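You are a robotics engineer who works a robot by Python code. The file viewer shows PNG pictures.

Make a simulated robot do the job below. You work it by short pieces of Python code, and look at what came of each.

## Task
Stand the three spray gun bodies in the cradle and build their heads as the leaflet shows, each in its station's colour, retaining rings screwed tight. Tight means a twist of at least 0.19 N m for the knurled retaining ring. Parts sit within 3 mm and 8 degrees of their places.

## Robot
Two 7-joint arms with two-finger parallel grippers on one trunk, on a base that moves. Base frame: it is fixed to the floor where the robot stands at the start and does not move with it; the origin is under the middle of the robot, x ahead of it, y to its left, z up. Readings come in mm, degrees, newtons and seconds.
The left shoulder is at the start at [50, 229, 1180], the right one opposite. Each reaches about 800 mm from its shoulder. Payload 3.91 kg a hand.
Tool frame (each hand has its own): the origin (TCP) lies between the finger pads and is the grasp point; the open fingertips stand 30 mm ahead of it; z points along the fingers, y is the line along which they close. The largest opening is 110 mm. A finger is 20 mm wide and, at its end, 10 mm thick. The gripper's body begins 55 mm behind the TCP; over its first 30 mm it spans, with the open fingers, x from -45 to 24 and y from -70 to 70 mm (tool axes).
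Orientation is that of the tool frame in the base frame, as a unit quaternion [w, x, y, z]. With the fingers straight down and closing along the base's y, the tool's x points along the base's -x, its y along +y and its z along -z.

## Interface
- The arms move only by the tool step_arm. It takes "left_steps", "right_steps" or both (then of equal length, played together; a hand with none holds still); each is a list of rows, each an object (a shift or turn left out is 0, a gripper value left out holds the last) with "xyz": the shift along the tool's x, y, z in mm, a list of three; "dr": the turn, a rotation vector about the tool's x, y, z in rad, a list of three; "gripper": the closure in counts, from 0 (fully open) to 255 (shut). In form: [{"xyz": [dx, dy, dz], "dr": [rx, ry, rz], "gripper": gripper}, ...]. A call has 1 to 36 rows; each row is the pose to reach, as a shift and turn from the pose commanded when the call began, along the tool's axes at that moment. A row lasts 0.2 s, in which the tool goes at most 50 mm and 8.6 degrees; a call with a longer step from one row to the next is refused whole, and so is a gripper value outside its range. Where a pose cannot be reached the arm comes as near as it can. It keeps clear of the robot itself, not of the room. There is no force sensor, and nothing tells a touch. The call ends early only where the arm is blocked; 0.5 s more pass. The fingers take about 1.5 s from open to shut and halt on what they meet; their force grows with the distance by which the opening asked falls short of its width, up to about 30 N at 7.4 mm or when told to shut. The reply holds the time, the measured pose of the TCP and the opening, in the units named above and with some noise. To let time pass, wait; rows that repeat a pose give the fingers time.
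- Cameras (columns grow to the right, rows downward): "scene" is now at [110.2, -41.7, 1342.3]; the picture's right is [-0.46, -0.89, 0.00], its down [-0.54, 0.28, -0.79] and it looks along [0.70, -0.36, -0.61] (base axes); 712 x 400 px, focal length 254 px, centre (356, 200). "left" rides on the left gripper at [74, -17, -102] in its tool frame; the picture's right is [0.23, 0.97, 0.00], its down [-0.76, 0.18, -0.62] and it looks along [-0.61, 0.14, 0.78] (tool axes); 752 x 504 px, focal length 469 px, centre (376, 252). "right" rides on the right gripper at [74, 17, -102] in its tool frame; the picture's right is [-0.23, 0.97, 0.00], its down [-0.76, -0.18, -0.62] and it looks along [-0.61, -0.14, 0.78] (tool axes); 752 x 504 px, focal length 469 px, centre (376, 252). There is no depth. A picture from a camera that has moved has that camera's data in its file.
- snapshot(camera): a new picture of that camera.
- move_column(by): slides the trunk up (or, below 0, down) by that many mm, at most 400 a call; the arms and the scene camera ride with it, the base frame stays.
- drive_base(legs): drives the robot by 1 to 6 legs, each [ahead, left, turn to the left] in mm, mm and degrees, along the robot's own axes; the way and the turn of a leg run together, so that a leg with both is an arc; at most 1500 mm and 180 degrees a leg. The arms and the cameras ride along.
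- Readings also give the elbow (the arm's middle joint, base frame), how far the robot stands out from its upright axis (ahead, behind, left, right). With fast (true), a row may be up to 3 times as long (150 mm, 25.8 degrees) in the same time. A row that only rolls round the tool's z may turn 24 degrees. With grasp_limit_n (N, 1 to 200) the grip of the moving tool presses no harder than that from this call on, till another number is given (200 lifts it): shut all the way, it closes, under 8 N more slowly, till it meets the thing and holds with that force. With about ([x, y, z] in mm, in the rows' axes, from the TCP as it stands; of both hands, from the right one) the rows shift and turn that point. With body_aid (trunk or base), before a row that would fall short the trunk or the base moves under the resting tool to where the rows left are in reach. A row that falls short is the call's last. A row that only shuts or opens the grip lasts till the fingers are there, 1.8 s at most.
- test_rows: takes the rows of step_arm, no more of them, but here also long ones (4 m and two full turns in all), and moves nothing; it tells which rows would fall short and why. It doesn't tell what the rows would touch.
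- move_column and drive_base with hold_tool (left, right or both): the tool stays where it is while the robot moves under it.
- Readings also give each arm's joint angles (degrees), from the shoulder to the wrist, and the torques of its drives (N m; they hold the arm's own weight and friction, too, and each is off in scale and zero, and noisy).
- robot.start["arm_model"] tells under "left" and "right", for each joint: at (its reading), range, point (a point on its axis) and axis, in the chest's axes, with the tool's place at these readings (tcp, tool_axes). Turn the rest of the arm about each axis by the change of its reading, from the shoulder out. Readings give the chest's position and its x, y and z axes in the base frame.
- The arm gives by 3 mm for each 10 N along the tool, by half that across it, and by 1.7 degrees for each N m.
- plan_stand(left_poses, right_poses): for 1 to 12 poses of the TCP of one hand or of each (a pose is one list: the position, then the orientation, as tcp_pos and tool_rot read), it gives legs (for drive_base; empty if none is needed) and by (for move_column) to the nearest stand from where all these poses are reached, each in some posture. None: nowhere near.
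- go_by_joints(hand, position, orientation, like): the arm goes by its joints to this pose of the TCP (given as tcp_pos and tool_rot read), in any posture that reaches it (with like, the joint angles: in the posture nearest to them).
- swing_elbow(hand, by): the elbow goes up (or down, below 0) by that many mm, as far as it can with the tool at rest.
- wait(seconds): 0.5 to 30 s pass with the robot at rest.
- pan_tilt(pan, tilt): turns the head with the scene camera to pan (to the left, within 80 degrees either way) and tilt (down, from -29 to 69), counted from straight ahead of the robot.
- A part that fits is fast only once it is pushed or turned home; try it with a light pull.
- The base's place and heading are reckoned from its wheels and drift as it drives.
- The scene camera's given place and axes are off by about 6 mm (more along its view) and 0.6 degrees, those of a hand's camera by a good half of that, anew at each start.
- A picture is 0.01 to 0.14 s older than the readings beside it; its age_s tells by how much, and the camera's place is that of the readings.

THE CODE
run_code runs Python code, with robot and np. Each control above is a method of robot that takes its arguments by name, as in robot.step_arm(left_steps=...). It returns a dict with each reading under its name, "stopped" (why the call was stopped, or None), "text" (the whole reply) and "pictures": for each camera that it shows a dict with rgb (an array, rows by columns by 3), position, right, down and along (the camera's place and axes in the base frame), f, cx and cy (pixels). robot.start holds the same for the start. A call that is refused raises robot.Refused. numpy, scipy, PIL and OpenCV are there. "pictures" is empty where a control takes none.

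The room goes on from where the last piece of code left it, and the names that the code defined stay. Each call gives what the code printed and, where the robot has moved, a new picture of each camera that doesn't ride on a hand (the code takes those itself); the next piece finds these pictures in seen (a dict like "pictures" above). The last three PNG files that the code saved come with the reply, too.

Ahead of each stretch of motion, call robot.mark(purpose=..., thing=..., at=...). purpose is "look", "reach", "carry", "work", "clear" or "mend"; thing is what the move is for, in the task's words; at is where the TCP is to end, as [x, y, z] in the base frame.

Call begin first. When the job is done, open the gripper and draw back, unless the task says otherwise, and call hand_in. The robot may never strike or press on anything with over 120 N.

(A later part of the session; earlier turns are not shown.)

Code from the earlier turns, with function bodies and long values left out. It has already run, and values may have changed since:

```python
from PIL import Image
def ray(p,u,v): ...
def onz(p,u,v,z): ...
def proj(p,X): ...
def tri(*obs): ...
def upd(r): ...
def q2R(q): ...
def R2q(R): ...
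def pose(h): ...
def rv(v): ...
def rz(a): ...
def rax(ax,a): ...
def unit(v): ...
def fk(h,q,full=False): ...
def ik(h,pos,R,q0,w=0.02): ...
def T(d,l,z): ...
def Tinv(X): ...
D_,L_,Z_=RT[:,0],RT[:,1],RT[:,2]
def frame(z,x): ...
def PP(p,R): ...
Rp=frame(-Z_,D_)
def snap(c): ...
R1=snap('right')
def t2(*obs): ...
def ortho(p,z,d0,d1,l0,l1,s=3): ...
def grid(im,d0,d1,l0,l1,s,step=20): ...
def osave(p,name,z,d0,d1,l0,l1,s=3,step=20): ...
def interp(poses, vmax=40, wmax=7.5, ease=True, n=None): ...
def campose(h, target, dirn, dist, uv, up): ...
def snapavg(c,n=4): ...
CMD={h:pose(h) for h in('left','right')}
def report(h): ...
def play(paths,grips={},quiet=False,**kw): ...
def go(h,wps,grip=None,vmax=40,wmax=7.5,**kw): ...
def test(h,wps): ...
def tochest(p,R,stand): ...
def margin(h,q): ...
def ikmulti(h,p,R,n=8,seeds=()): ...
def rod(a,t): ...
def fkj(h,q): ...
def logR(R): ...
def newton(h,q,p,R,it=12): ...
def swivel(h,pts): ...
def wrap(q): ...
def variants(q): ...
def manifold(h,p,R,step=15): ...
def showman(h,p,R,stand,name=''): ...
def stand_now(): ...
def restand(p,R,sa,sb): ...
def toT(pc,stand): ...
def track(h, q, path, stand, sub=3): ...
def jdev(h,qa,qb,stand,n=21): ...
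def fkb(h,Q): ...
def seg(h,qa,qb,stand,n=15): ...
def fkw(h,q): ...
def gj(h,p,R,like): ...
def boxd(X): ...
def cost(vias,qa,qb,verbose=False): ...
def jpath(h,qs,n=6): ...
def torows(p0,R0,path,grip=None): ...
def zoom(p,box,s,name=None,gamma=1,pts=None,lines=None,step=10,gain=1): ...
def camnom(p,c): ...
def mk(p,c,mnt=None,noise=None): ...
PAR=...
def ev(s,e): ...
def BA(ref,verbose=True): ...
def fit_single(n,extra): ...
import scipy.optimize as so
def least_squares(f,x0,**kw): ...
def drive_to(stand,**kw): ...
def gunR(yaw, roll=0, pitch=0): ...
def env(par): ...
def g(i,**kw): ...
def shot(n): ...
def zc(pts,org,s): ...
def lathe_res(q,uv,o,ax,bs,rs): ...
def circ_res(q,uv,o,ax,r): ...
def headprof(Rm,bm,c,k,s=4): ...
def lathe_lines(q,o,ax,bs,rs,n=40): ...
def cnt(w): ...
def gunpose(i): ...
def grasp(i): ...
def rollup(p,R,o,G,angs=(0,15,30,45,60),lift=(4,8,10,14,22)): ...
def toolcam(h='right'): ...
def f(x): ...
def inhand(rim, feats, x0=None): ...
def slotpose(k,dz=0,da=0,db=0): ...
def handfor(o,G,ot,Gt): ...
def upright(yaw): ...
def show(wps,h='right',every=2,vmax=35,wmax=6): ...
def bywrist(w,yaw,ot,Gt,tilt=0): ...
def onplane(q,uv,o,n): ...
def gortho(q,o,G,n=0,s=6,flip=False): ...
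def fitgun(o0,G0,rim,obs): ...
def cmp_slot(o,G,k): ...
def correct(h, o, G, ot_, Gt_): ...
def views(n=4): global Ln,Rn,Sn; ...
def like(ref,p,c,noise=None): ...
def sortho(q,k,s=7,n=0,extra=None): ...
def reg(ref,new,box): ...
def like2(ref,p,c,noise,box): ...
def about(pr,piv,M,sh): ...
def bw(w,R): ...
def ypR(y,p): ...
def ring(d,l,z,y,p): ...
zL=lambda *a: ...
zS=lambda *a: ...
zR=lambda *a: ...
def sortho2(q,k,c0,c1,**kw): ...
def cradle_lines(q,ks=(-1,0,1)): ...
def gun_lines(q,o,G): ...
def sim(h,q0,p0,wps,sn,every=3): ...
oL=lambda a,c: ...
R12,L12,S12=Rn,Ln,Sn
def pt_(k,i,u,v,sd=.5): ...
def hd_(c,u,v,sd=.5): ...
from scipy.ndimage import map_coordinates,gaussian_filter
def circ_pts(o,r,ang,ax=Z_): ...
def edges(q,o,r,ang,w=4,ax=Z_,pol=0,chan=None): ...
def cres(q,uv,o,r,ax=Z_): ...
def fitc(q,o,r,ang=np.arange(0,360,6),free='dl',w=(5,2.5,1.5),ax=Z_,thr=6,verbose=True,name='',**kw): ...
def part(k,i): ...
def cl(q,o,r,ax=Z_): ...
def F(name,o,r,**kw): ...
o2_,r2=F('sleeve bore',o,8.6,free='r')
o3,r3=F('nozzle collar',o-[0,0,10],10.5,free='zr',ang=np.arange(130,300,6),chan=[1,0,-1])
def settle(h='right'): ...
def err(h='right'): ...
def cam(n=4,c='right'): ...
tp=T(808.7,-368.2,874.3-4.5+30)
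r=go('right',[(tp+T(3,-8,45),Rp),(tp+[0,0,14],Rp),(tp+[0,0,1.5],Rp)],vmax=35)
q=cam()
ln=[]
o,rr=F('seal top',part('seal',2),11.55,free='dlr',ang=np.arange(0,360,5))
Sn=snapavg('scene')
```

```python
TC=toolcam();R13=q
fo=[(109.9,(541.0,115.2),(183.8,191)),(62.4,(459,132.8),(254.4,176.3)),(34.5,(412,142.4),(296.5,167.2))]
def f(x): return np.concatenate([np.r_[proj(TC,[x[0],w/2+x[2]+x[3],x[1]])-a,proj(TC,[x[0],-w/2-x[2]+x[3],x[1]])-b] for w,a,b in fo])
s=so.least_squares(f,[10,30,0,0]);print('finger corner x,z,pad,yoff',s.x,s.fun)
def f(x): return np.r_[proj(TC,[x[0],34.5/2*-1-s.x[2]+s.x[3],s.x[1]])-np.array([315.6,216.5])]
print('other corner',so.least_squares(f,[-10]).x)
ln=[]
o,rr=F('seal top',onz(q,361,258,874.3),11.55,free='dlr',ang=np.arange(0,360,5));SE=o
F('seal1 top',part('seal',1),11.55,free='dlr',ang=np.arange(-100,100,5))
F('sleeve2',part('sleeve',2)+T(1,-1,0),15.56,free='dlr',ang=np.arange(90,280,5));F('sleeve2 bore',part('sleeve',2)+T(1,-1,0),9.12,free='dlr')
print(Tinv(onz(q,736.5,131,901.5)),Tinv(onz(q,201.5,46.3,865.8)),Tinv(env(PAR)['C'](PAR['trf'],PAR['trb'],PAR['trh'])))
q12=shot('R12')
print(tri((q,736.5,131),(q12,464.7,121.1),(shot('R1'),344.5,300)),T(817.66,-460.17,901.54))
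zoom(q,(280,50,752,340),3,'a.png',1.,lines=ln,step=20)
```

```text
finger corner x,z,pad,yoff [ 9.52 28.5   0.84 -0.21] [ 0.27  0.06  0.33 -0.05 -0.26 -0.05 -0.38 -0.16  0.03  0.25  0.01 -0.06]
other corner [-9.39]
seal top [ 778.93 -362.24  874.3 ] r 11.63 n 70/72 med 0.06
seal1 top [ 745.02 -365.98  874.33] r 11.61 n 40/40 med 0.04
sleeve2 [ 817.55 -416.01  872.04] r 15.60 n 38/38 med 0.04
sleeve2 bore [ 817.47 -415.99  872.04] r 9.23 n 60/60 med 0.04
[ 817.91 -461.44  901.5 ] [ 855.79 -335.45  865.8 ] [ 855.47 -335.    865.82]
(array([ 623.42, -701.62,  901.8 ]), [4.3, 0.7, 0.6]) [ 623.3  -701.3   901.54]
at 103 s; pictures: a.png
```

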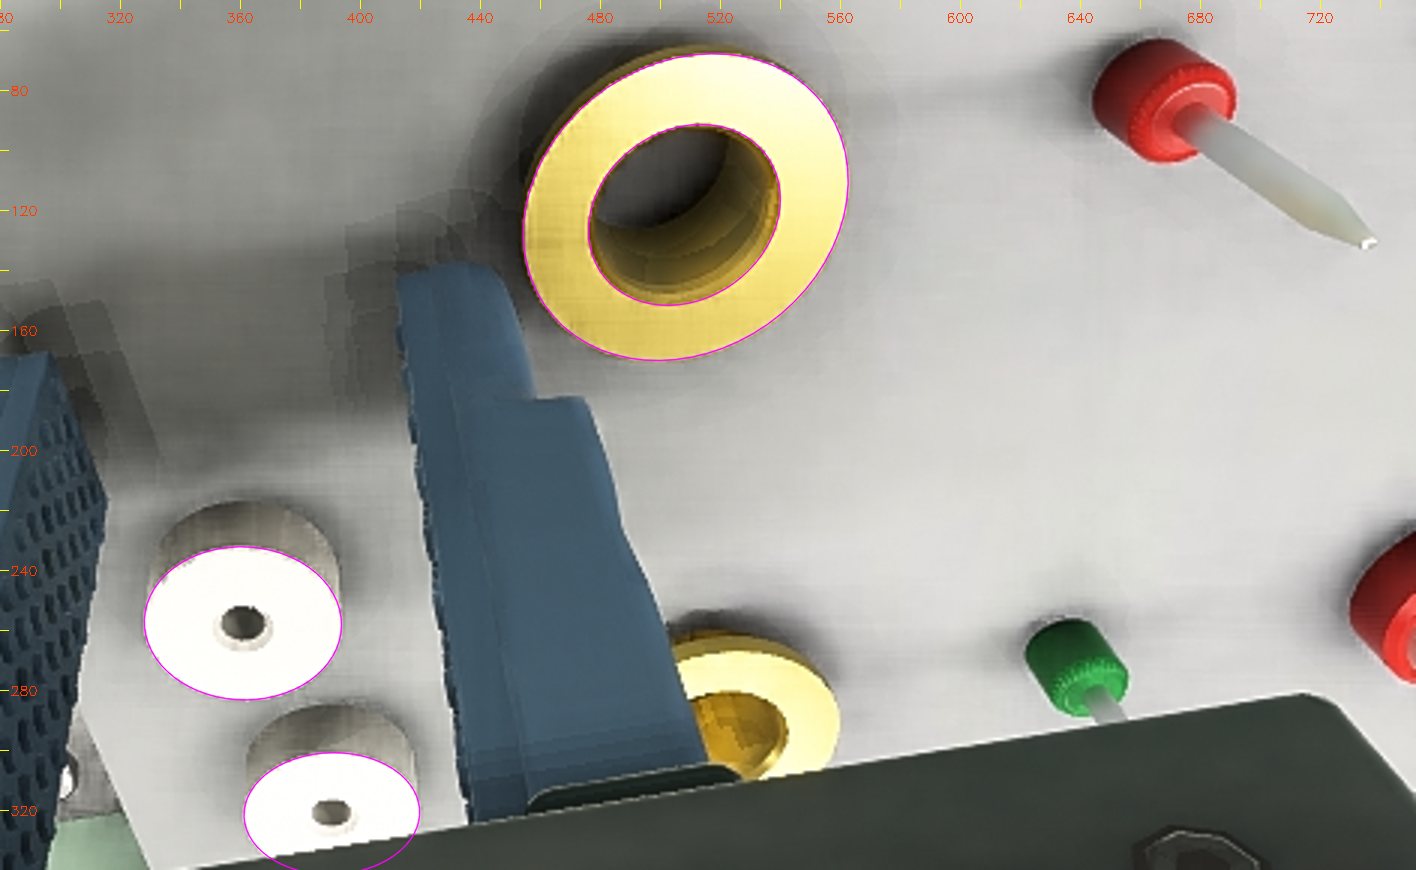

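```python
import inspect
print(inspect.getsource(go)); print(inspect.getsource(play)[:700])
views(4)
Image.fromarray(Rn['rgb']).save('r.png');Image.fromarray(Ln['rgb']).save('l.png');Image.fromarray(Sn['rgb']).resize((1424,800),Image.BICUBIC).save('s.png')
report('right');report('left'); print(SE, Tinv(SE) if np.size(SE)==3 else None); print(PAR)
```

```text
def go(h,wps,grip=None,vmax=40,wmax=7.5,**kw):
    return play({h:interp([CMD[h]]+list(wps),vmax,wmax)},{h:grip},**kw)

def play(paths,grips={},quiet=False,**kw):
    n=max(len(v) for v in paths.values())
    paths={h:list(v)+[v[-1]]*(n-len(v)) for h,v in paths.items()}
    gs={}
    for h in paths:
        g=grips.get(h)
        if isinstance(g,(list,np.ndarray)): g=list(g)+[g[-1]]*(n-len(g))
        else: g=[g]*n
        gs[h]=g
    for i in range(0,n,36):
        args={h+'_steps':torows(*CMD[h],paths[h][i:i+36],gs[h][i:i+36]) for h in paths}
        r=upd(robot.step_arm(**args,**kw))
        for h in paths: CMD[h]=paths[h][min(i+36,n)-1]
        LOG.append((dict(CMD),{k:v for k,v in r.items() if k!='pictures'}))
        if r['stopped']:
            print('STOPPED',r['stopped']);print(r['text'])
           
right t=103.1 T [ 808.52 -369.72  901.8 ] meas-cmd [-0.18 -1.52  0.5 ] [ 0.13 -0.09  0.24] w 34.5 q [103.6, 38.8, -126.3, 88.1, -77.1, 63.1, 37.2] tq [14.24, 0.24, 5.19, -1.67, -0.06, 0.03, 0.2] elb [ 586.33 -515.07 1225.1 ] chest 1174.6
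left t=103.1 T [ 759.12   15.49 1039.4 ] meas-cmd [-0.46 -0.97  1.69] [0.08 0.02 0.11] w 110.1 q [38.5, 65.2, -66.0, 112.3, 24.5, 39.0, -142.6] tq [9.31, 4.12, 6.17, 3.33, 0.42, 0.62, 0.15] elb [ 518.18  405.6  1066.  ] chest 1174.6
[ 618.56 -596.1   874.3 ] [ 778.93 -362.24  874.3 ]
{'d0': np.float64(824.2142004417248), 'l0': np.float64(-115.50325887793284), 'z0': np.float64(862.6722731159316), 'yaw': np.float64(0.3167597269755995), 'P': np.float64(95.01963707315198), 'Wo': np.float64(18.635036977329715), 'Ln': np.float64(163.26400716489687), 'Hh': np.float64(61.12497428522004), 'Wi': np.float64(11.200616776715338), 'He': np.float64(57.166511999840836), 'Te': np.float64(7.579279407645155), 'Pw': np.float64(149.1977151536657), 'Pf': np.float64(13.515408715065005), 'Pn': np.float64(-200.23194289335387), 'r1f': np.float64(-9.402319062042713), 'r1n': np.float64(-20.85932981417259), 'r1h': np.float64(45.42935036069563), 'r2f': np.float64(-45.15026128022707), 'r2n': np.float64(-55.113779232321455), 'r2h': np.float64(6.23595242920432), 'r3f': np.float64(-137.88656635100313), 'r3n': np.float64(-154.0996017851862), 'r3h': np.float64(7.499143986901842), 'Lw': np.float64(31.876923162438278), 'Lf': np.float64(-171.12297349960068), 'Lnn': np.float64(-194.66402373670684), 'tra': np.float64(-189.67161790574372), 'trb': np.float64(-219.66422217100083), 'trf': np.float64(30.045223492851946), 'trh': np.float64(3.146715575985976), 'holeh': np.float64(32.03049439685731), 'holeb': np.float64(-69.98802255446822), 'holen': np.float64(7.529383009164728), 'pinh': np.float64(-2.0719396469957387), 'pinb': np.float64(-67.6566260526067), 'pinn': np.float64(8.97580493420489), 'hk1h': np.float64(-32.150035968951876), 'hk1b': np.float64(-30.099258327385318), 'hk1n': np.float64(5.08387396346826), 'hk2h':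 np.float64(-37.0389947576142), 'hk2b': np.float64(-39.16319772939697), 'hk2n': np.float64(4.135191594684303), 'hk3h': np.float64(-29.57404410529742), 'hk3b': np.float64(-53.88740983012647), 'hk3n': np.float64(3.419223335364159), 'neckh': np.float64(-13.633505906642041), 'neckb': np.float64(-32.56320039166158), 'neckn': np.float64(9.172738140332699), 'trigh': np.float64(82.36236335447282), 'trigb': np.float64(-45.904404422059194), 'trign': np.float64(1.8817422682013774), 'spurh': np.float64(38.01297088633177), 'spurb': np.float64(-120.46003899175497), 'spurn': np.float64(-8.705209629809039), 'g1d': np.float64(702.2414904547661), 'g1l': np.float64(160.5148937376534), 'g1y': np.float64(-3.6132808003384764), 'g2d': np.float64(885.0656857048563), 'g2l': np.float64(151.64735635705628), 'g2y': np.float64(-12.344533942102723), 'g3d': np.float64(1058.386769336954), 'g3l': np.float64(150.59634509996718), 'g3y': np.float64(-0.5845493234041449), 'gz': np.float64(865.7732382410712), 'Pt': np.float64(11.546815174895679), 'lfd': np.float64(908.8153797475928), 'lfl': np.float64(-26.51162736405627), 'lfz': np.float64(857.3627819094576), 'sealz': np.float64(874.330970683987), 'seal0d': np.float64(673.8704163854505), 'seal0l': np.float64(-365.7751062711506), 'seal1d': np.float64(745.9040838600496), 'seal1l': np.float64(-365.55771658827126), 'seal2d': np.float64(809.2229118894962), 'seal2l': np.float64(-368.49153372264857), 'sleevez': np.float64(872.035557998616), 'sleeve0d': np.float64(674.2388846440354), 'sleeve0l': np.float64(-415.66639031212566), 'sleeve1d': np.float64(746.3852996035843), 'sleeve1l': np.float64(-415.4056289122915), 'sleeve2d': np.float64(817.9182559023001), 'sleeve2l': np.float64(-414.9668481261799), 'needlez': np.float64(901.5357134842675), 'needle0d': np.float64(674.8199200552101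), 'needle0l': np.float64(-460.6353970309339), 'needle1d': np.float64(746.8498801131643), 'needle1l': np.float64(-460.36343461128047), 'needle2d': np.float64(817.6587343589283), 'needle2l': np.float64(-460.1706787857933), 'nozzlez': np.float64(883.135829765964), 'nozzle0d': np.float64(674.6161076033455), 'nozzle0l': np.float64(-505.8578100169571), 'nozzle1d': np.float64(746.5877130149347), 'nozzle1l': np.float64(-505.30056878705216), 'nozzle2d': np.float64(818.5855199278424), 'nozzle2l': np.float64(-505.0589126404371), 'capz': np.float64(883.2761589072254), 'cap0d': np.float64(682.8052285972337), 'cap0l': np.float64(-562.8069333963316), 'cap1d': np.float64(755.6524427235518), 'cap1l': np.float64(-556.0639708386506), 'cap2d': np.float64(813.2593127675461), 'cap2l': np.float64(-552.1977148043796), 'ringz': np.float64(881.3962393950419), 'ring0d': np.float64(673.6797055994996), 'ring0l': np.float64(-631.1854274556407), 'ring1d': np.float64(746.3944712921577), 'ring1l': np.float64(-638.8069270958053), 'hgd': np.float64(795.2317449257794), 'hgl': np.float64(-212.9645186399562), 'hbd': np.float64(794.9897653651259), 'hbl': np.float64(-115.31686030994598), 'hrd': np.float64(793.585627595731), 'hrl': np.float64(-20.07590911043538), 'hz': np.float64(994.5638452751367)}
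at 103 s; pictures: r.png, l.png, s.png
```

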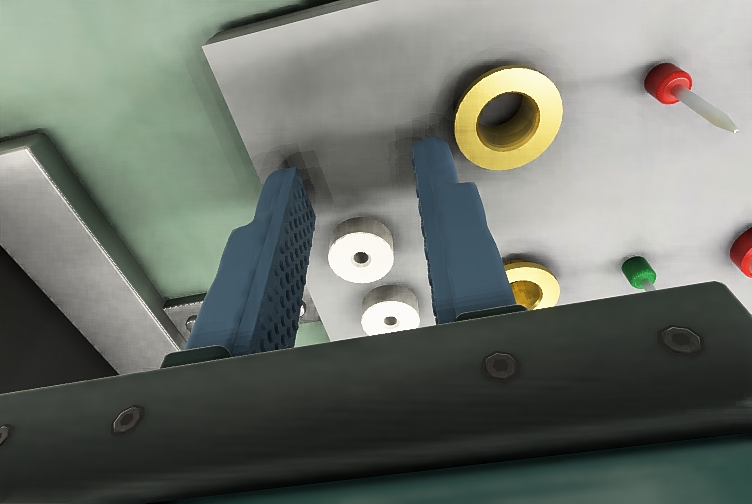

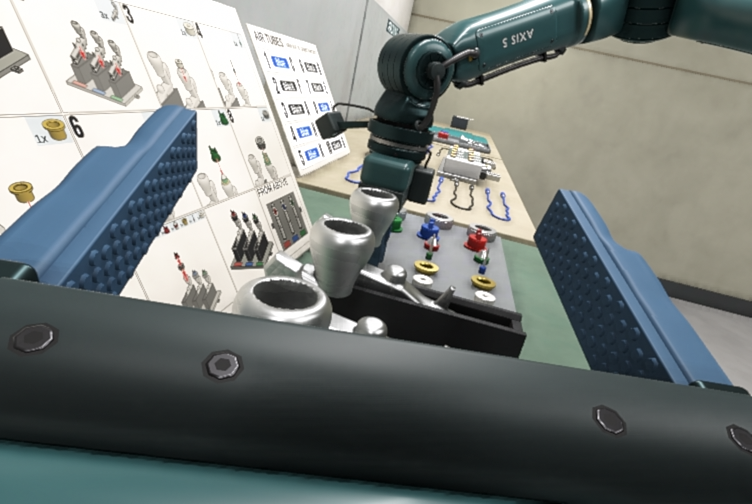

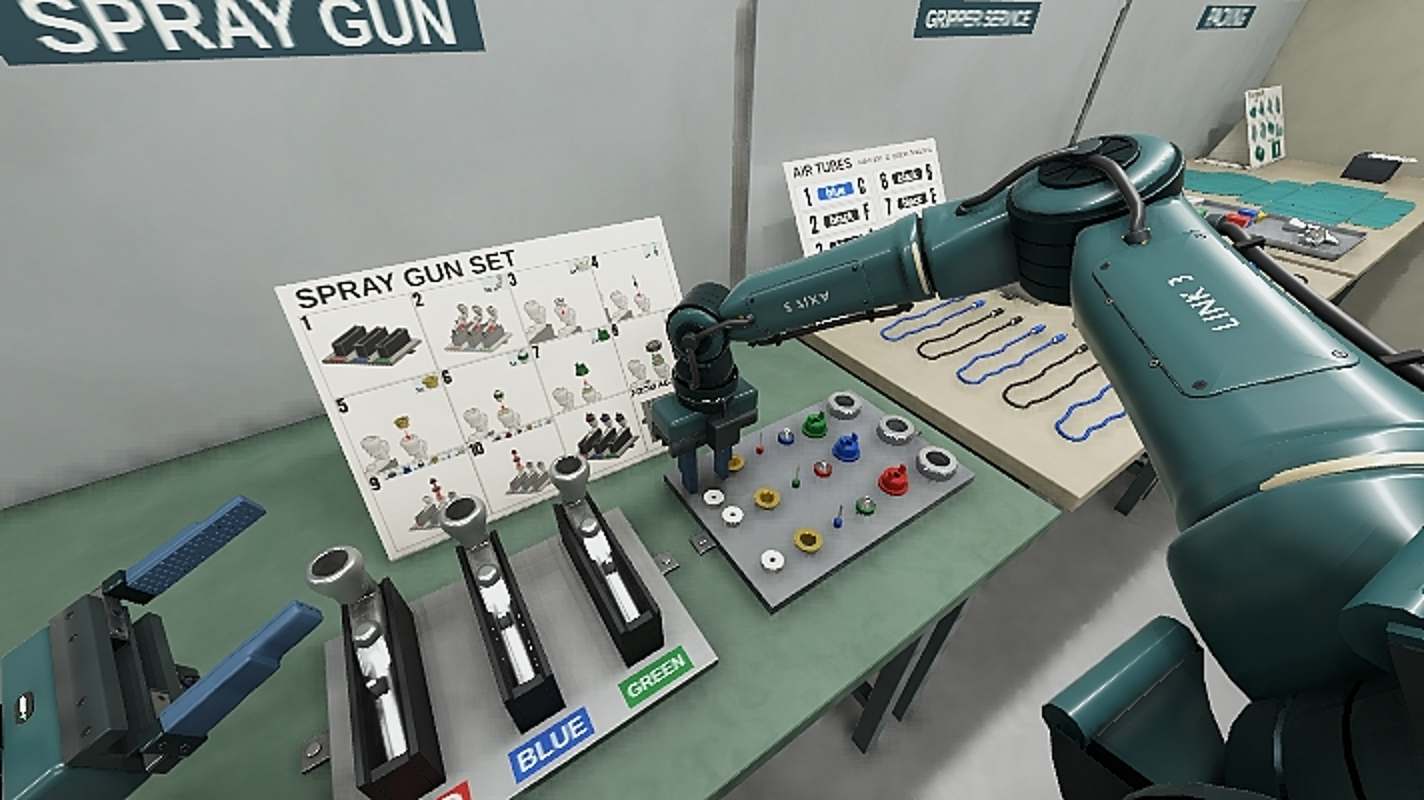

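```python
q=mk(Rn,'right');ln=[]
o,r=F('seal',SE,11.55,free='dl')
SE=o
s=Tinv(o)
robot.mark(purpose='reach',thing='white seal for the green gun',at=[float(x) for x in T(s[0],s[1],900)])
go('right',[(T(803,-366.5,910),Rp),(T(786,s[1]+0.6,911),Rp),(T(s[0],s[1]+.8,906),Rp),(T(s[0],s[1]+.8,900.0),Rp)],vmax=10)
settle();report('right')
q=cam();ln=[]
o,r=F('seal',SE,11.55,free='dl')
zoom(q,(230,80,530,300),4,'r.png',lines=ln)
```

```text
seal [ 778.96 -362.26  874.3 ] r 11.55 n 59/60 med 0.06
right t=104.7 T [ 778.92 -363.3   899.6 ] meas-cmd [-0.04 -1.84 -0.4 ] [ 0.13 -0.09  0.24] w 34.5 q [103.2, 43.0, -124.5, 96.4, -82.4, 63.8, 43.2] tq [12.55, -0.42, 5.25, -1.6, -0.06, -0.09, 0.17] elb [ 565.22 -538.52 1218.4 ] chest 1176.6
right t=105.2 T [ 779.08 -363.46  899.5 ] meas-cmd [ 0.12 -1.99 -0.5 ] [ 0.13 -0.09  0.24] w 34.5 q [103.2, 43.0, -124.5, 96.3, -82.4, 63.8, 43.1] tq [12.92, -0.26, 5.29, -1.47, -0.06, -0.03, 0.19] elb [ 565.22 -538.52 1218.4 ] chest 1176.6
seal [ 780.38 -362.53  874.3 ] r 11.55 n 53/60 med 0.07
at 105 s; pictures: scene, r.png
```

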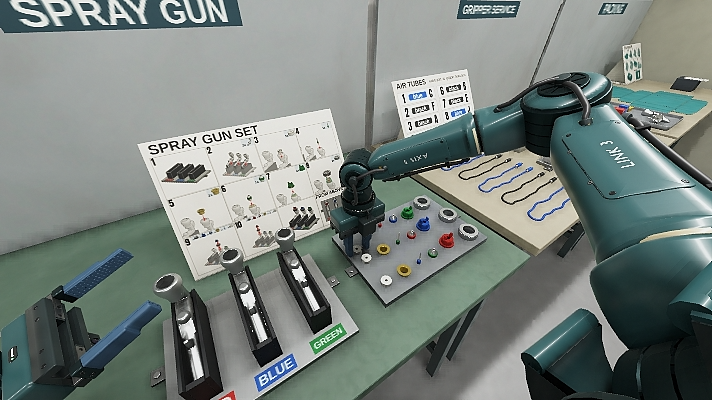

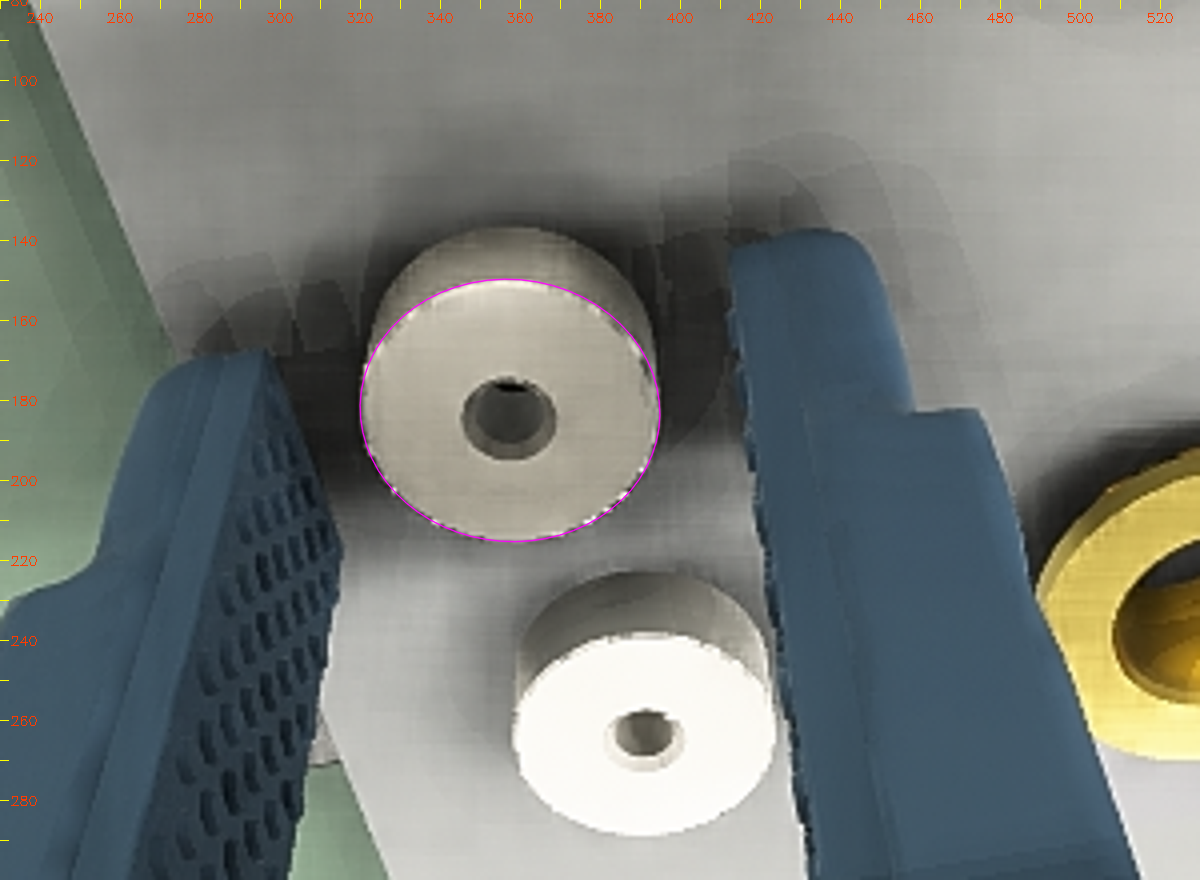

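```python
q2=q;q1=mk(Rn,'right')
for q in (q1,q2):
    ln=[]
    F('seal2',SE,11.55,free='dlr')
    F('seal2 hole',SE,3.6,free='dlr',w=(3,2,1.5))
    F('seal1',part('seal',1),11.55,free='dlr',ang=np.arange(-100,100,5))
    F('sleeve2',part('sleeve',2),15.55,free='dlr')
    F('sleeve2 in',part('sleeve',2),9.1,free='dlr')
    F('sleeve1 in',part('sleeve',1),9.1,free='dlr')
    print(Tinv(q['position']),Tinv(q['tcp'][0]))
zoom(q,(0,0,752,504),2,'r.png',lines=ln,step=50)
```

```text
seal2 [ 778.96 -362.26  874.3 ] r 11.61 n 59/60 med 0.05
seal2 hole [ 779.45 -362.38  874.3 ] r 2.58 n 60/60 med 0.04
seal1 [ 745.02 -365.99  874.33] r 11.61 n 40/40 med 0.04
sleeve2 [ 817.53 -416.01  872.04] r 15.58 n 60/60 med 0.03
sleeve2 in [ 817.47 -416.    872.04] r 9.23 n 60/60 med 0.04
sleeve1 in [ 744.8  -416.65  872.04] r 8.98 n 35/60 med 0.09
[ 880.05 -390.07 1003.27] [ 808.52 -369.72  901.8 ]
seal2 [ 780.41 -362.53  874.3 ] r 11.48 n 55/60 med 0.08
seal2 hole [ 780.11 -362.39  874.3 ] r 3.65 n 57/60 med 0.04
seal1 [ 746.52 -366.17  874.33] r 11.53 n 36/40 med 0.06
sleeve2 [ 818.83 -416.02  872.04] r 15.56 n 40/60 med 0.06
sleeve2 in [ 818.79 -416.03  872.04] r 9.16 n 40/60 med 0.06
sleeve1 in [ 746.26 -416.44  872.04] r 9.19 n 60/60 med 0.04
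[ 850.57 -383.9  1000.98] [ 779.08 -363.46  899.5 ]
at 105 s; pictures: r.png
```

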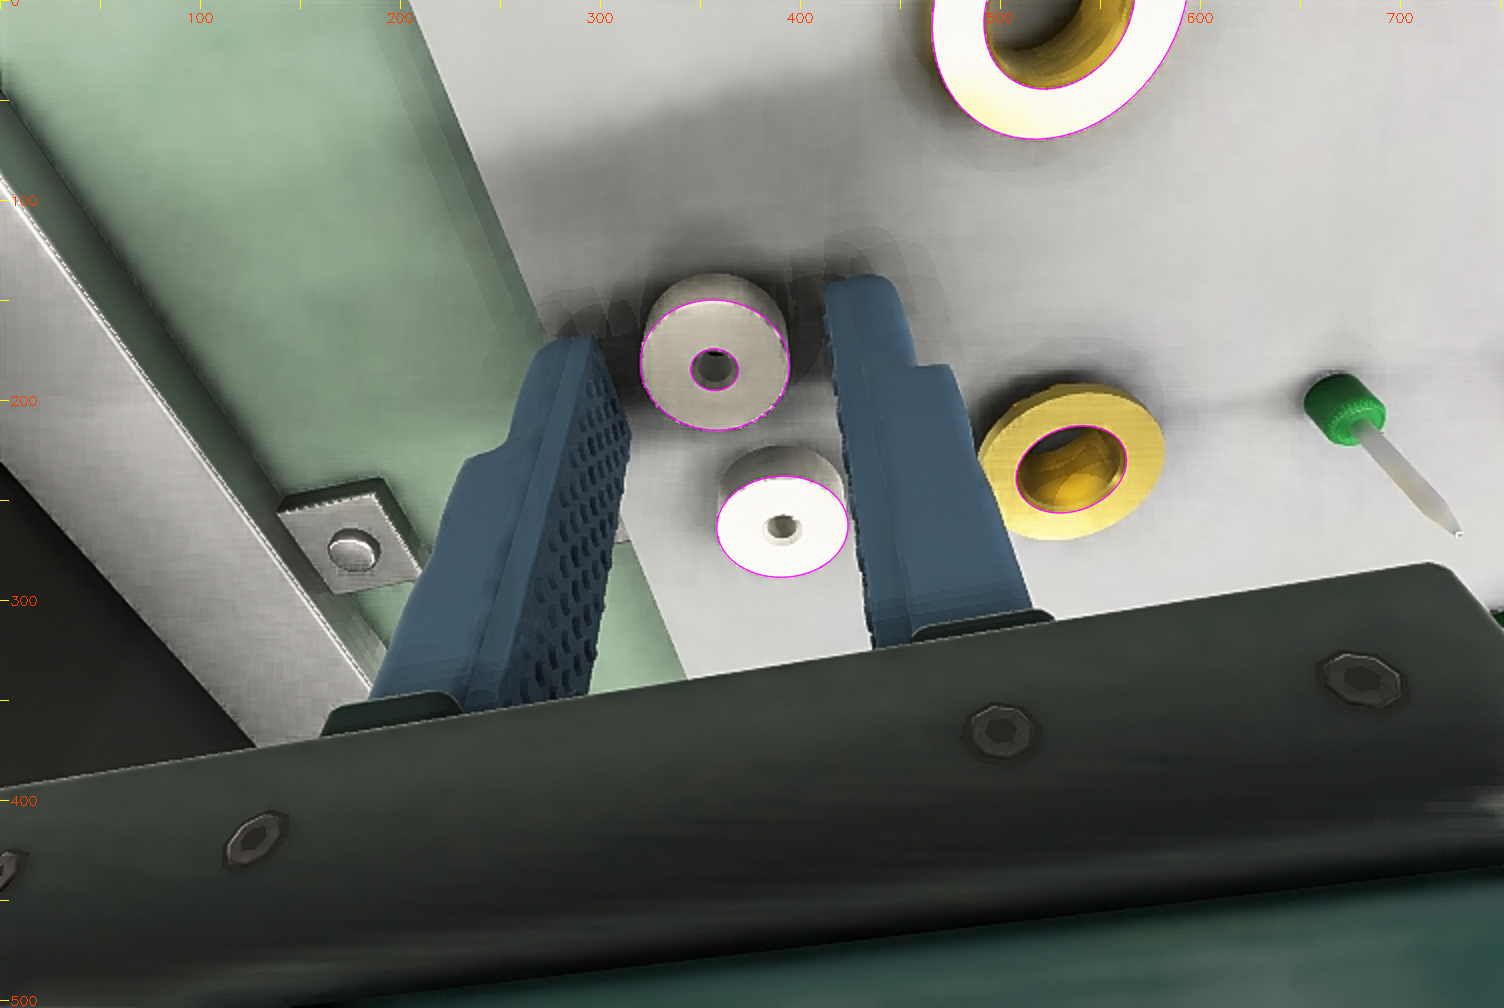

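```python
robot.mark(purpose='reach',thing='white seal for the green gun',at=[float(x) for x in pose('right')[0]])
r=play({'right':[CMD['right']]},{'right':255},grasp_limit_n=15)
print(r['text'])
q=cam();ln=[]
o,r=F('seal',SE,11.55,free='dlr',ang=np.r_[-50:50:5,130:230:5])
F('hole',o,3.65,free='dlr',w=(3,2,1.5))
zoom(q,(230,80,530,300),4,'r.png',lines=ln)
```

```text
right t=106.4 T [ 779.08 -363.46  899.5 ] meas-cmd [ 0.12 -1.99 -0.5 ] [ 0.13 -0.09  0.24] w 22.3 q [103.2, 43.0, -124.5, 96.3, -82.4, 63.8, 43.1] tq [12.98, -0.34, 5.36, -1.34, -0.06, -0.03, 0.19] elb [ 565.22 -538.52 1218.4 ] chest 1176.6
time: 106.4
left_tcp_pos: [722.8, -232.5, 1039.4]
left_tool_rot: [0.586, 0.401, -0.438, 0.552]
left_width: 110.1
left_joint angles: [38.4, 65.2, -66.1, 112.1, 24.5, 39.1, -142.7]
left_joint torques: [9.36, 4.47, 6.14, 3.24, 0.41, 0.62, 0.16]
left_elbow: [622.0, 214.8, 1066.0]
right_tcp_pos: [618.3, -597.3, 899.5]
right_tool_rot: [-0.001, 0.987, -0.163, 0.001]
right_width: 22.3
right_joint angles: [103.2, 43.0, -124.5, 96.3, -82.4, 63.8, 43.1]
right_joint torques: [12.98, -0.34, 5.36, -1.34, -0.06, -0.03, 0.19]
right_elbow: [359.1, -693.2, 1218.4]
right joints allow a turn about the tool's z of: [130.0, -210.0]
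trunk travel left (down, up): [-396.0, 107.0]
robot x, y, heading: [278.3, -182.8, -24.2]
stands out: [580.0, 295.0, 571.0, 502.0]
chest position: [280.7, -182.4, 1176.6]
chest axes: [[0.9104, -0.4138, 0.0], [0.4138, 0.9104, 0.0], [0.0, 0.0, 1.0]]
head pan, tilt: [-27.3, 37.8]
seal [ 780.47 -363.15  874.3 ] r 11.41 n 38/40 med 0.06
hole [ 780.07 -363.04  874.3 ] r 3.66 n 56/60 med 0.05
at 106 s; pictures: scene, r.png
```

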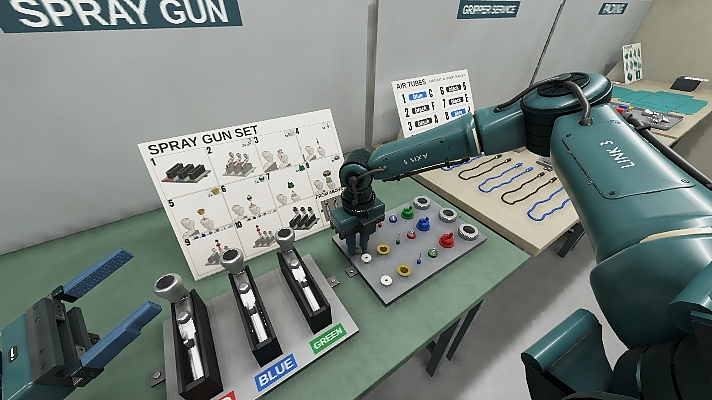

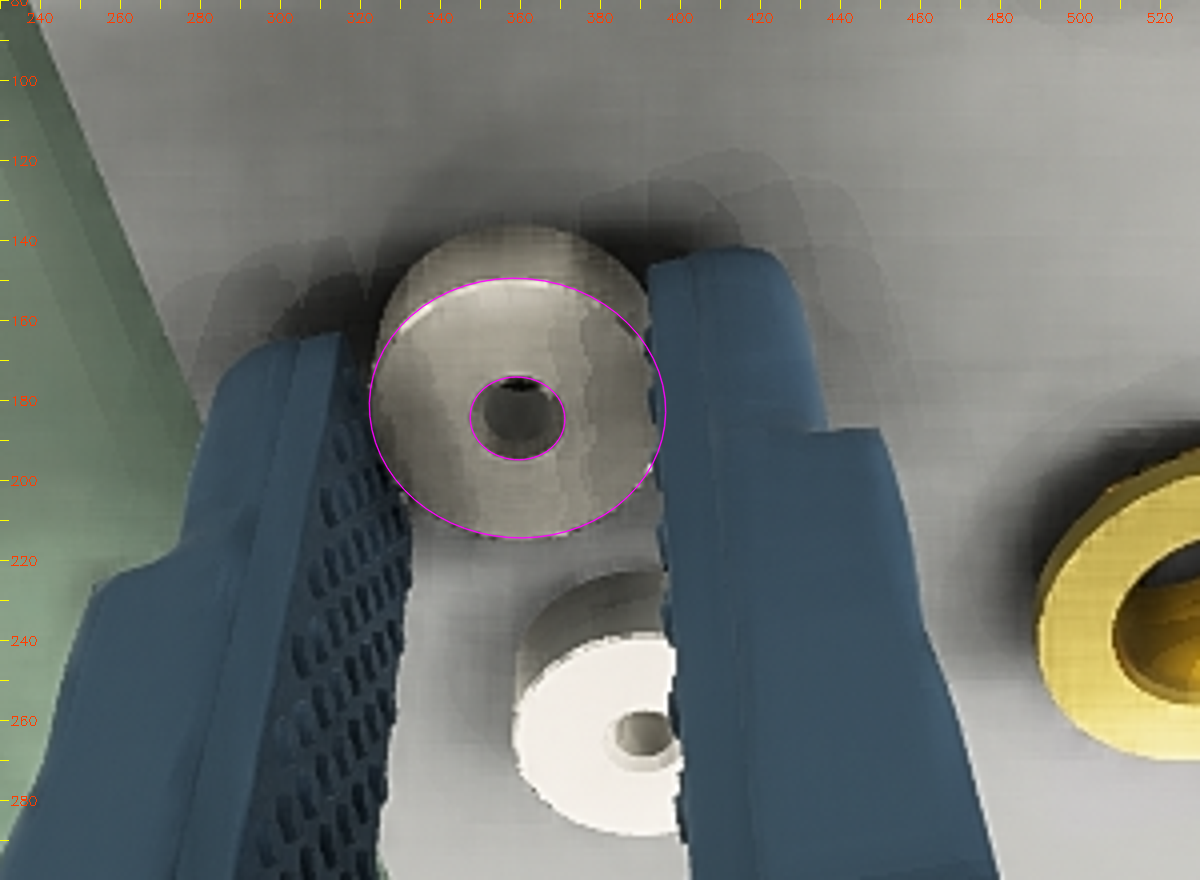

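```python
def intool(X,q): 
    p,R=q['tcp'];return R.T@(X-p)
HELD=intool(o,q);print('held',HELD)
robot.mark(purpose='carry',thing='white seal to the green gun',at=[float(x) for x in T(794,-212,1025)])
go('right',[(T(779,-361.5,925),Rp),(T(784,-340,1010),Rp),(T(791,-275,1052),Rp),(T(794,-216,1048),Rp),(T(794,-211,1036),Rp)],vmax=38)
settle();report('right')
views(4)
q=mk(Rn,'right');zoom(q,(230,60,530,300),4,'r.png')
ql=mk(Ln,'left');zoom(ql,(310,110,450,250),7,'l.png')
```

```text
held [ 1.35 -0.25 25.2 ]
right t=108.6 T [ 793.34 -212.91 1034.2 ] meas-cmd [-0.66 -1.91 -1.8 ] [-0.11 -0.02 -0.  ] w 22.3 q [112.9, 23.4, -112.5, 91.2, -68.9, 77.5, 55.9] tq [14.15, 1.47, 5.44, -2.18, -0.16, -0.12, 0.23] elb [ 611.28 -444.08 1283.4 ] chest 1176.8
right t=109.1 T [ 794.83 -213.25 1035.2 ] meas-cmd [ 0.83 -2.25 -0.8 ] [-0.11 -0.02  0.11] w 22.3 q [113.0, 23.5, -112.5, 91.3, -68.9, 77.5, 55.8] tq [14.35, 1.34, 5.48, -2.39, -0.06, 0.05, 0.18] elb [ 615.34 -447.87 1280.9 ] chest 1176.8
at 109 s; pictures: scene, r.png, l.png
```

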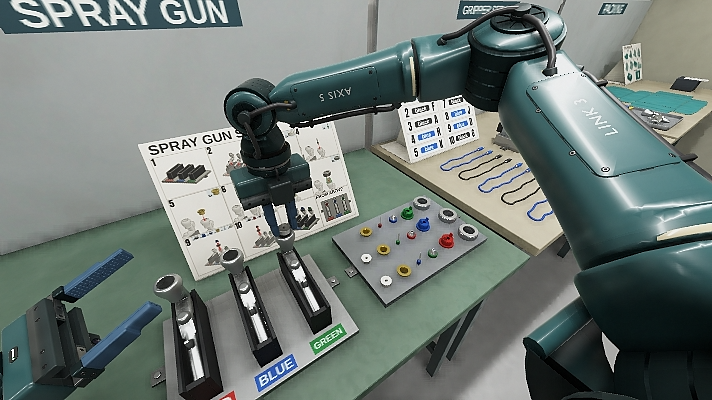

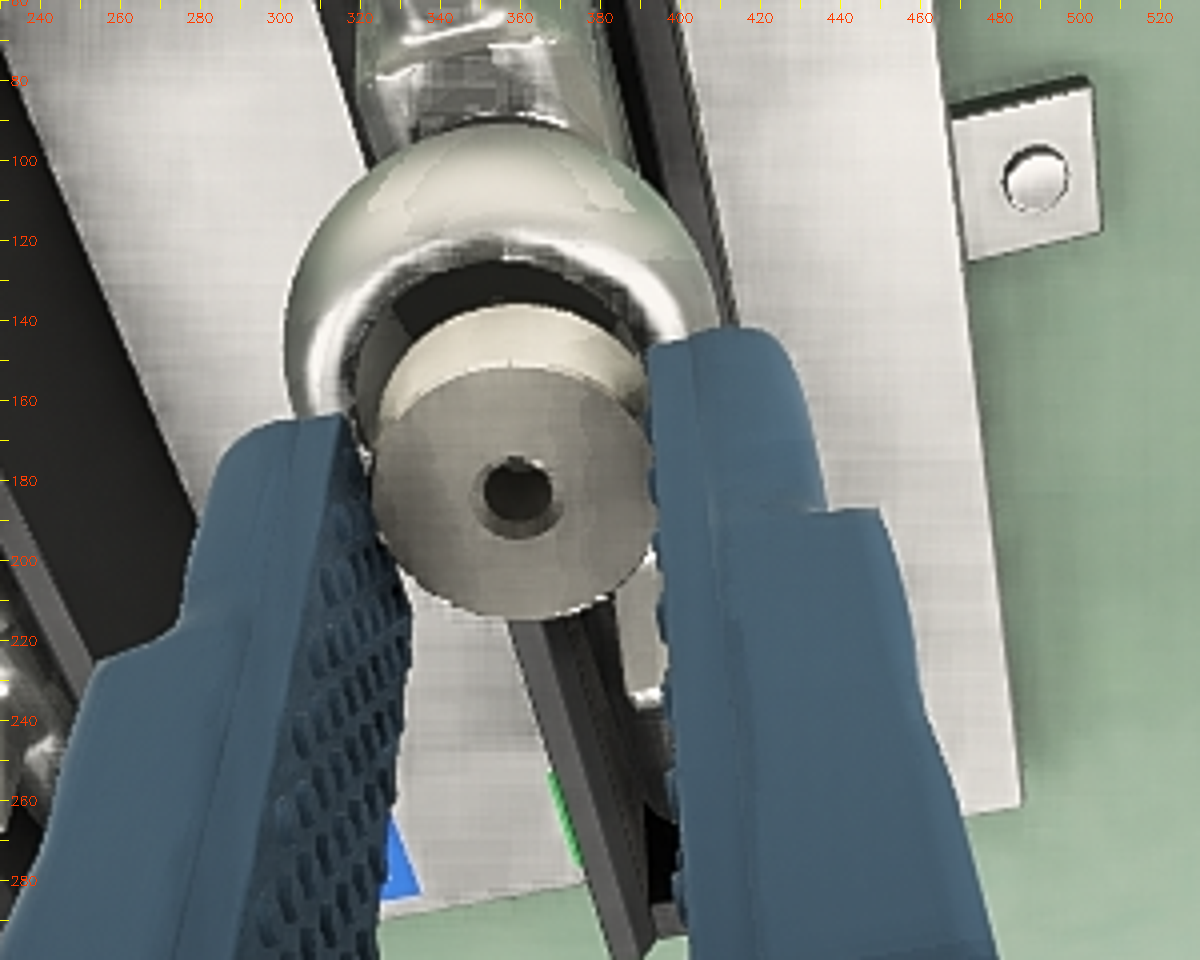

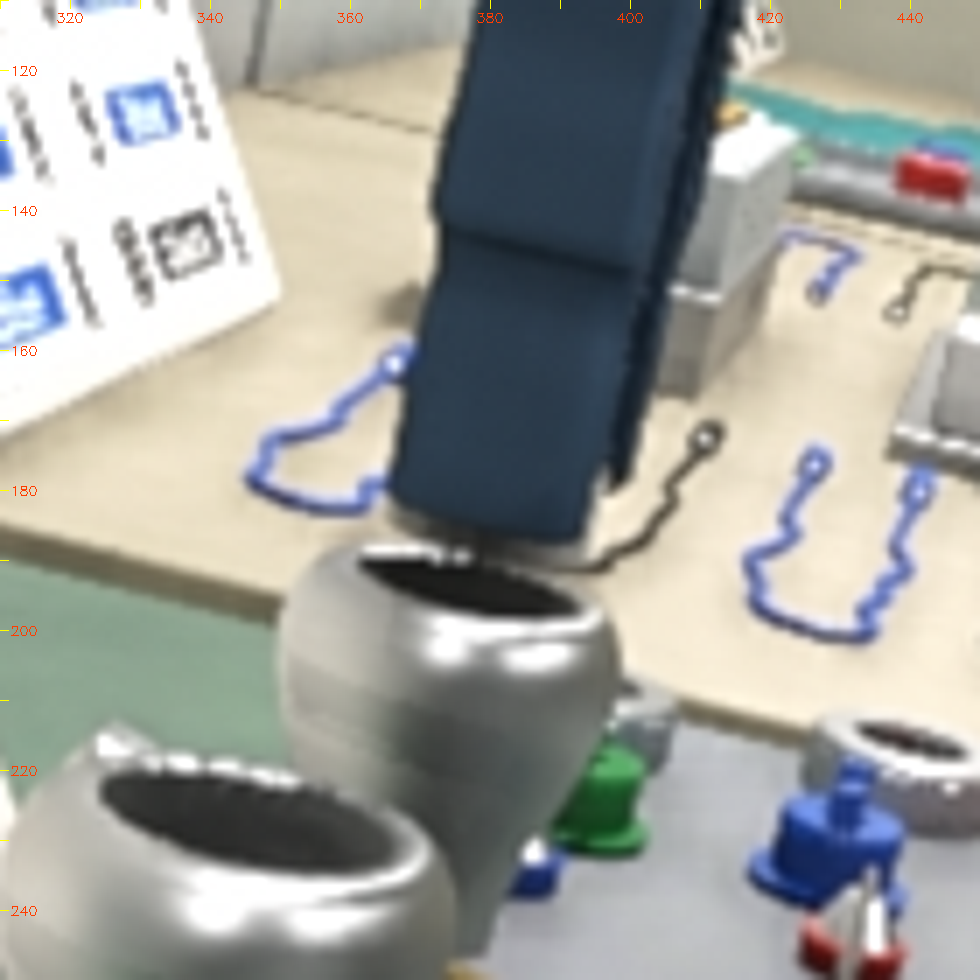

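```python
q=mk(Rn,'right');ln=[]
p,R=q['tcp'];print(Tinv(p))
so_=p+R@HELD;print('seal top pred',Tinv(so_))
st,_=F('seal top',so_,11.5,free='dl',ang=np.r_[-50:50:5,130:230:5])
F('seal top',so_,11.5,free='dlr',ang=np.r_[-50:50:5,130:230:5])
F('hole',so_,3.65,free='dlr',w=(3,2,1.5))
sb,_=F('seal bot',st-8.7*Z_,11.55,free='z',ang=np.r_[-50:50:5])
for z in (994,995,996):
    F('bore%d'%z,T(795,-212,z),11.85,free='dl',ang=np.r_[-60:80:4],pol=1,w=(4,2.5,1.5))
F('bore',T(795,-212,995),11.85,free='dlr',ang=np.r_[-60:80:4],pol=1,w=(4,2.5,1.5))
zoom(q,(280,80,440,230),7,'r.png',lines=ln,gamma=.7)
q=mk(Ln,'left');ln=[]
F('bore L',T(795,-212,995),11.85,free='dz',pol=1,w=(3,2,1.5))
ln.append(cl(q,st,11.55));ln.append(cl(q,sb,11.55))
zoom(q,(345,160,415,220),14,'l.png',lines=ln,gamma=.8)
```

```text
[ 794.83 -213.25 1035.2 ]
seal top pred [ 796.19 -213.04 1010.  ]
seal top [ 795.73 -213.32 1010.  ] r 11.50 n 24/40 med 0.21
seal top [ 795.72 -213.09 1010.  ] r 11.24 n 35/40 med 0.07
hole [ 795.49 -212.9  1010.  ] r 3.40 n 41/60 med 0.08
seal bot [ 795.73 -213.32 1000.09] r 11.55 n 17/20 med 0.17
bore994 [ 796.89 -211.25  994.  ] r 11.85 n 23/35 med 0.06
bore995 [ 797.3  -211.33  995.  ] r 11.85 n 26/35 med 0.07
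bore996 [ 797.44 -211.8   996.  ] r 11.85 n 23/35 med 0.09
bore [ 797.74 -211.62  995.  ] r 11.37 n 26/35 med 0.06
bore L [ 795.79 -212.    994.32] r 11.85 n 34/60 med 0.21
at 109 s; pictures: r.png, l.png
```

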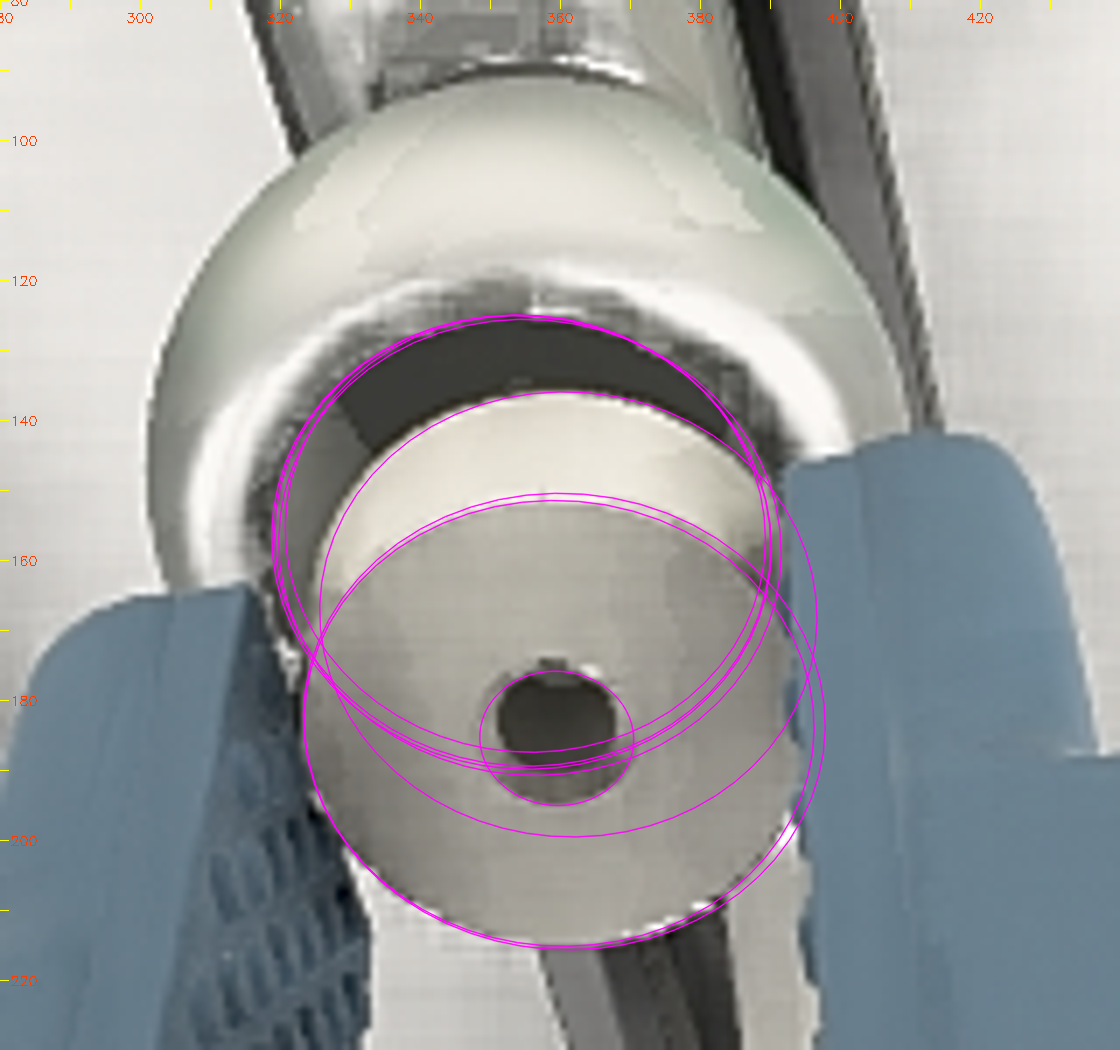

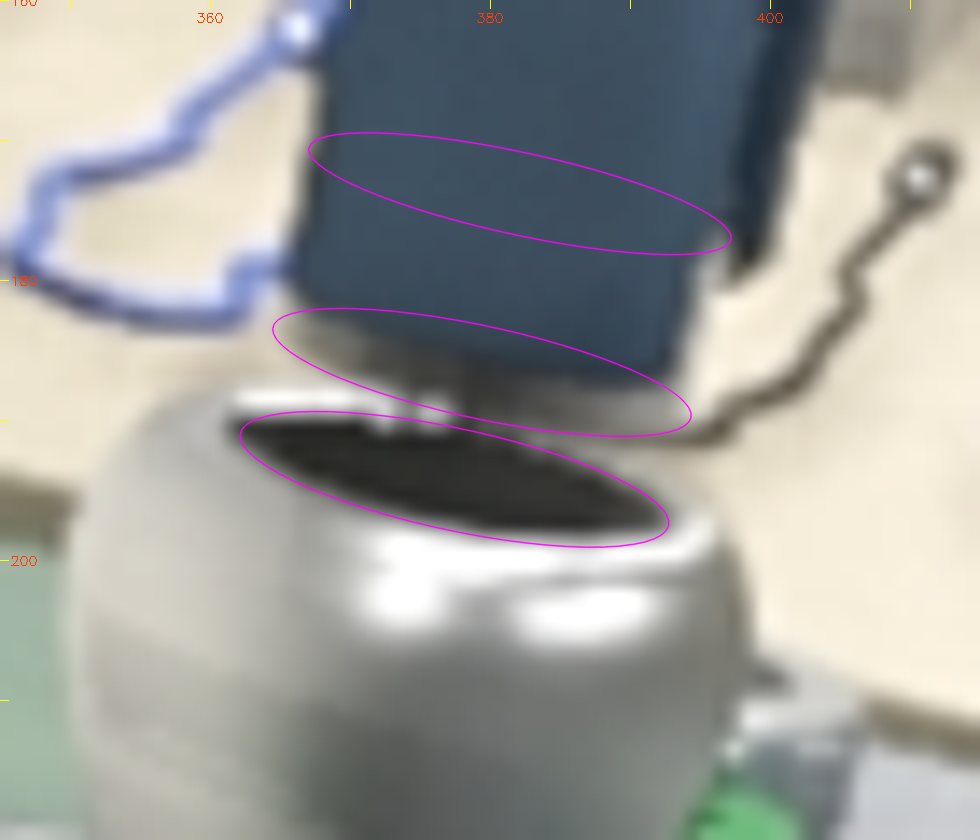

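```python
def nudge(dd,dl,dz,h='right',n=None,grip=None,vmax=6,**kw):
    p,R=CMD[h];return play({h:interp([(p,R),(p+T(dd,dl,dz),R)],vmax,n=n)},{h:grip},quiet=True,**kw)
def look_seal(zb=994.6,g=(795,-212)):
    global q,ln
    q=cam();ln=[];p,R=q['tcp']
    so_=p+R@HELD;print('seal top pred',Tinv(so_))
    F('hole',so_,2.5,free='dl',w=(3,2,1.5),pol=1)
    b,_=F('bore',T(*g,zb),11.85,free='dl',ang=np.r_[-60:80:4],pol=1,w=(4,2.5,1.5))
    ln.append(cl(q,so_,11.55));ln.append(cl(q,so_-8.7*Z_,11.55))
    print('need',Tinv(b-so_))
    zoom(q,(280,80,440,230),6,'r.png',lines=ln,gamma=.7)
    ql=cam(4,'left');c=proj(ql,b).astype(int)
    zoom(ql,(c[0]-35,c[1]-35,c[0]+35,c[1]+25),12,'l.png',lines=[cl(ql,so_-8.7*Z_,11.55)],gamma=.8)
nudge(.8,1.75,-4.2,n=2);settle();report('right')
look_seal(g=(797,-211.3))
```

```text
right t=110.2 T [ 794.7 -209.8 1031.7] meas-cmd [-0.1  -0.55 -0.1 ] [-0.09 -0.13  0.11] w 22.3 q [112.4, 23.1, -112.7, 91.1, -69.2, 77.1, 55.9] tq [13.93, 1.26, 5.39, -2.34, -0.07, -0.01, 0.19] elb [ 615.63 -442.27 1280.1 ] chest 1176.8
seal top pred [ 796.11 -209.59 1006.5 ]
hole [ 796.26 -209.67 1006.5 ] r 2.50 n 55/60 med 0.15
bore [ 797.27 -209.19  994.6 ] r 11.85 n 21/35 med 0.15
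need [  1.16   0.4  -11.9 ]
at 110 s; pictures: scene, r.png, l.png
```

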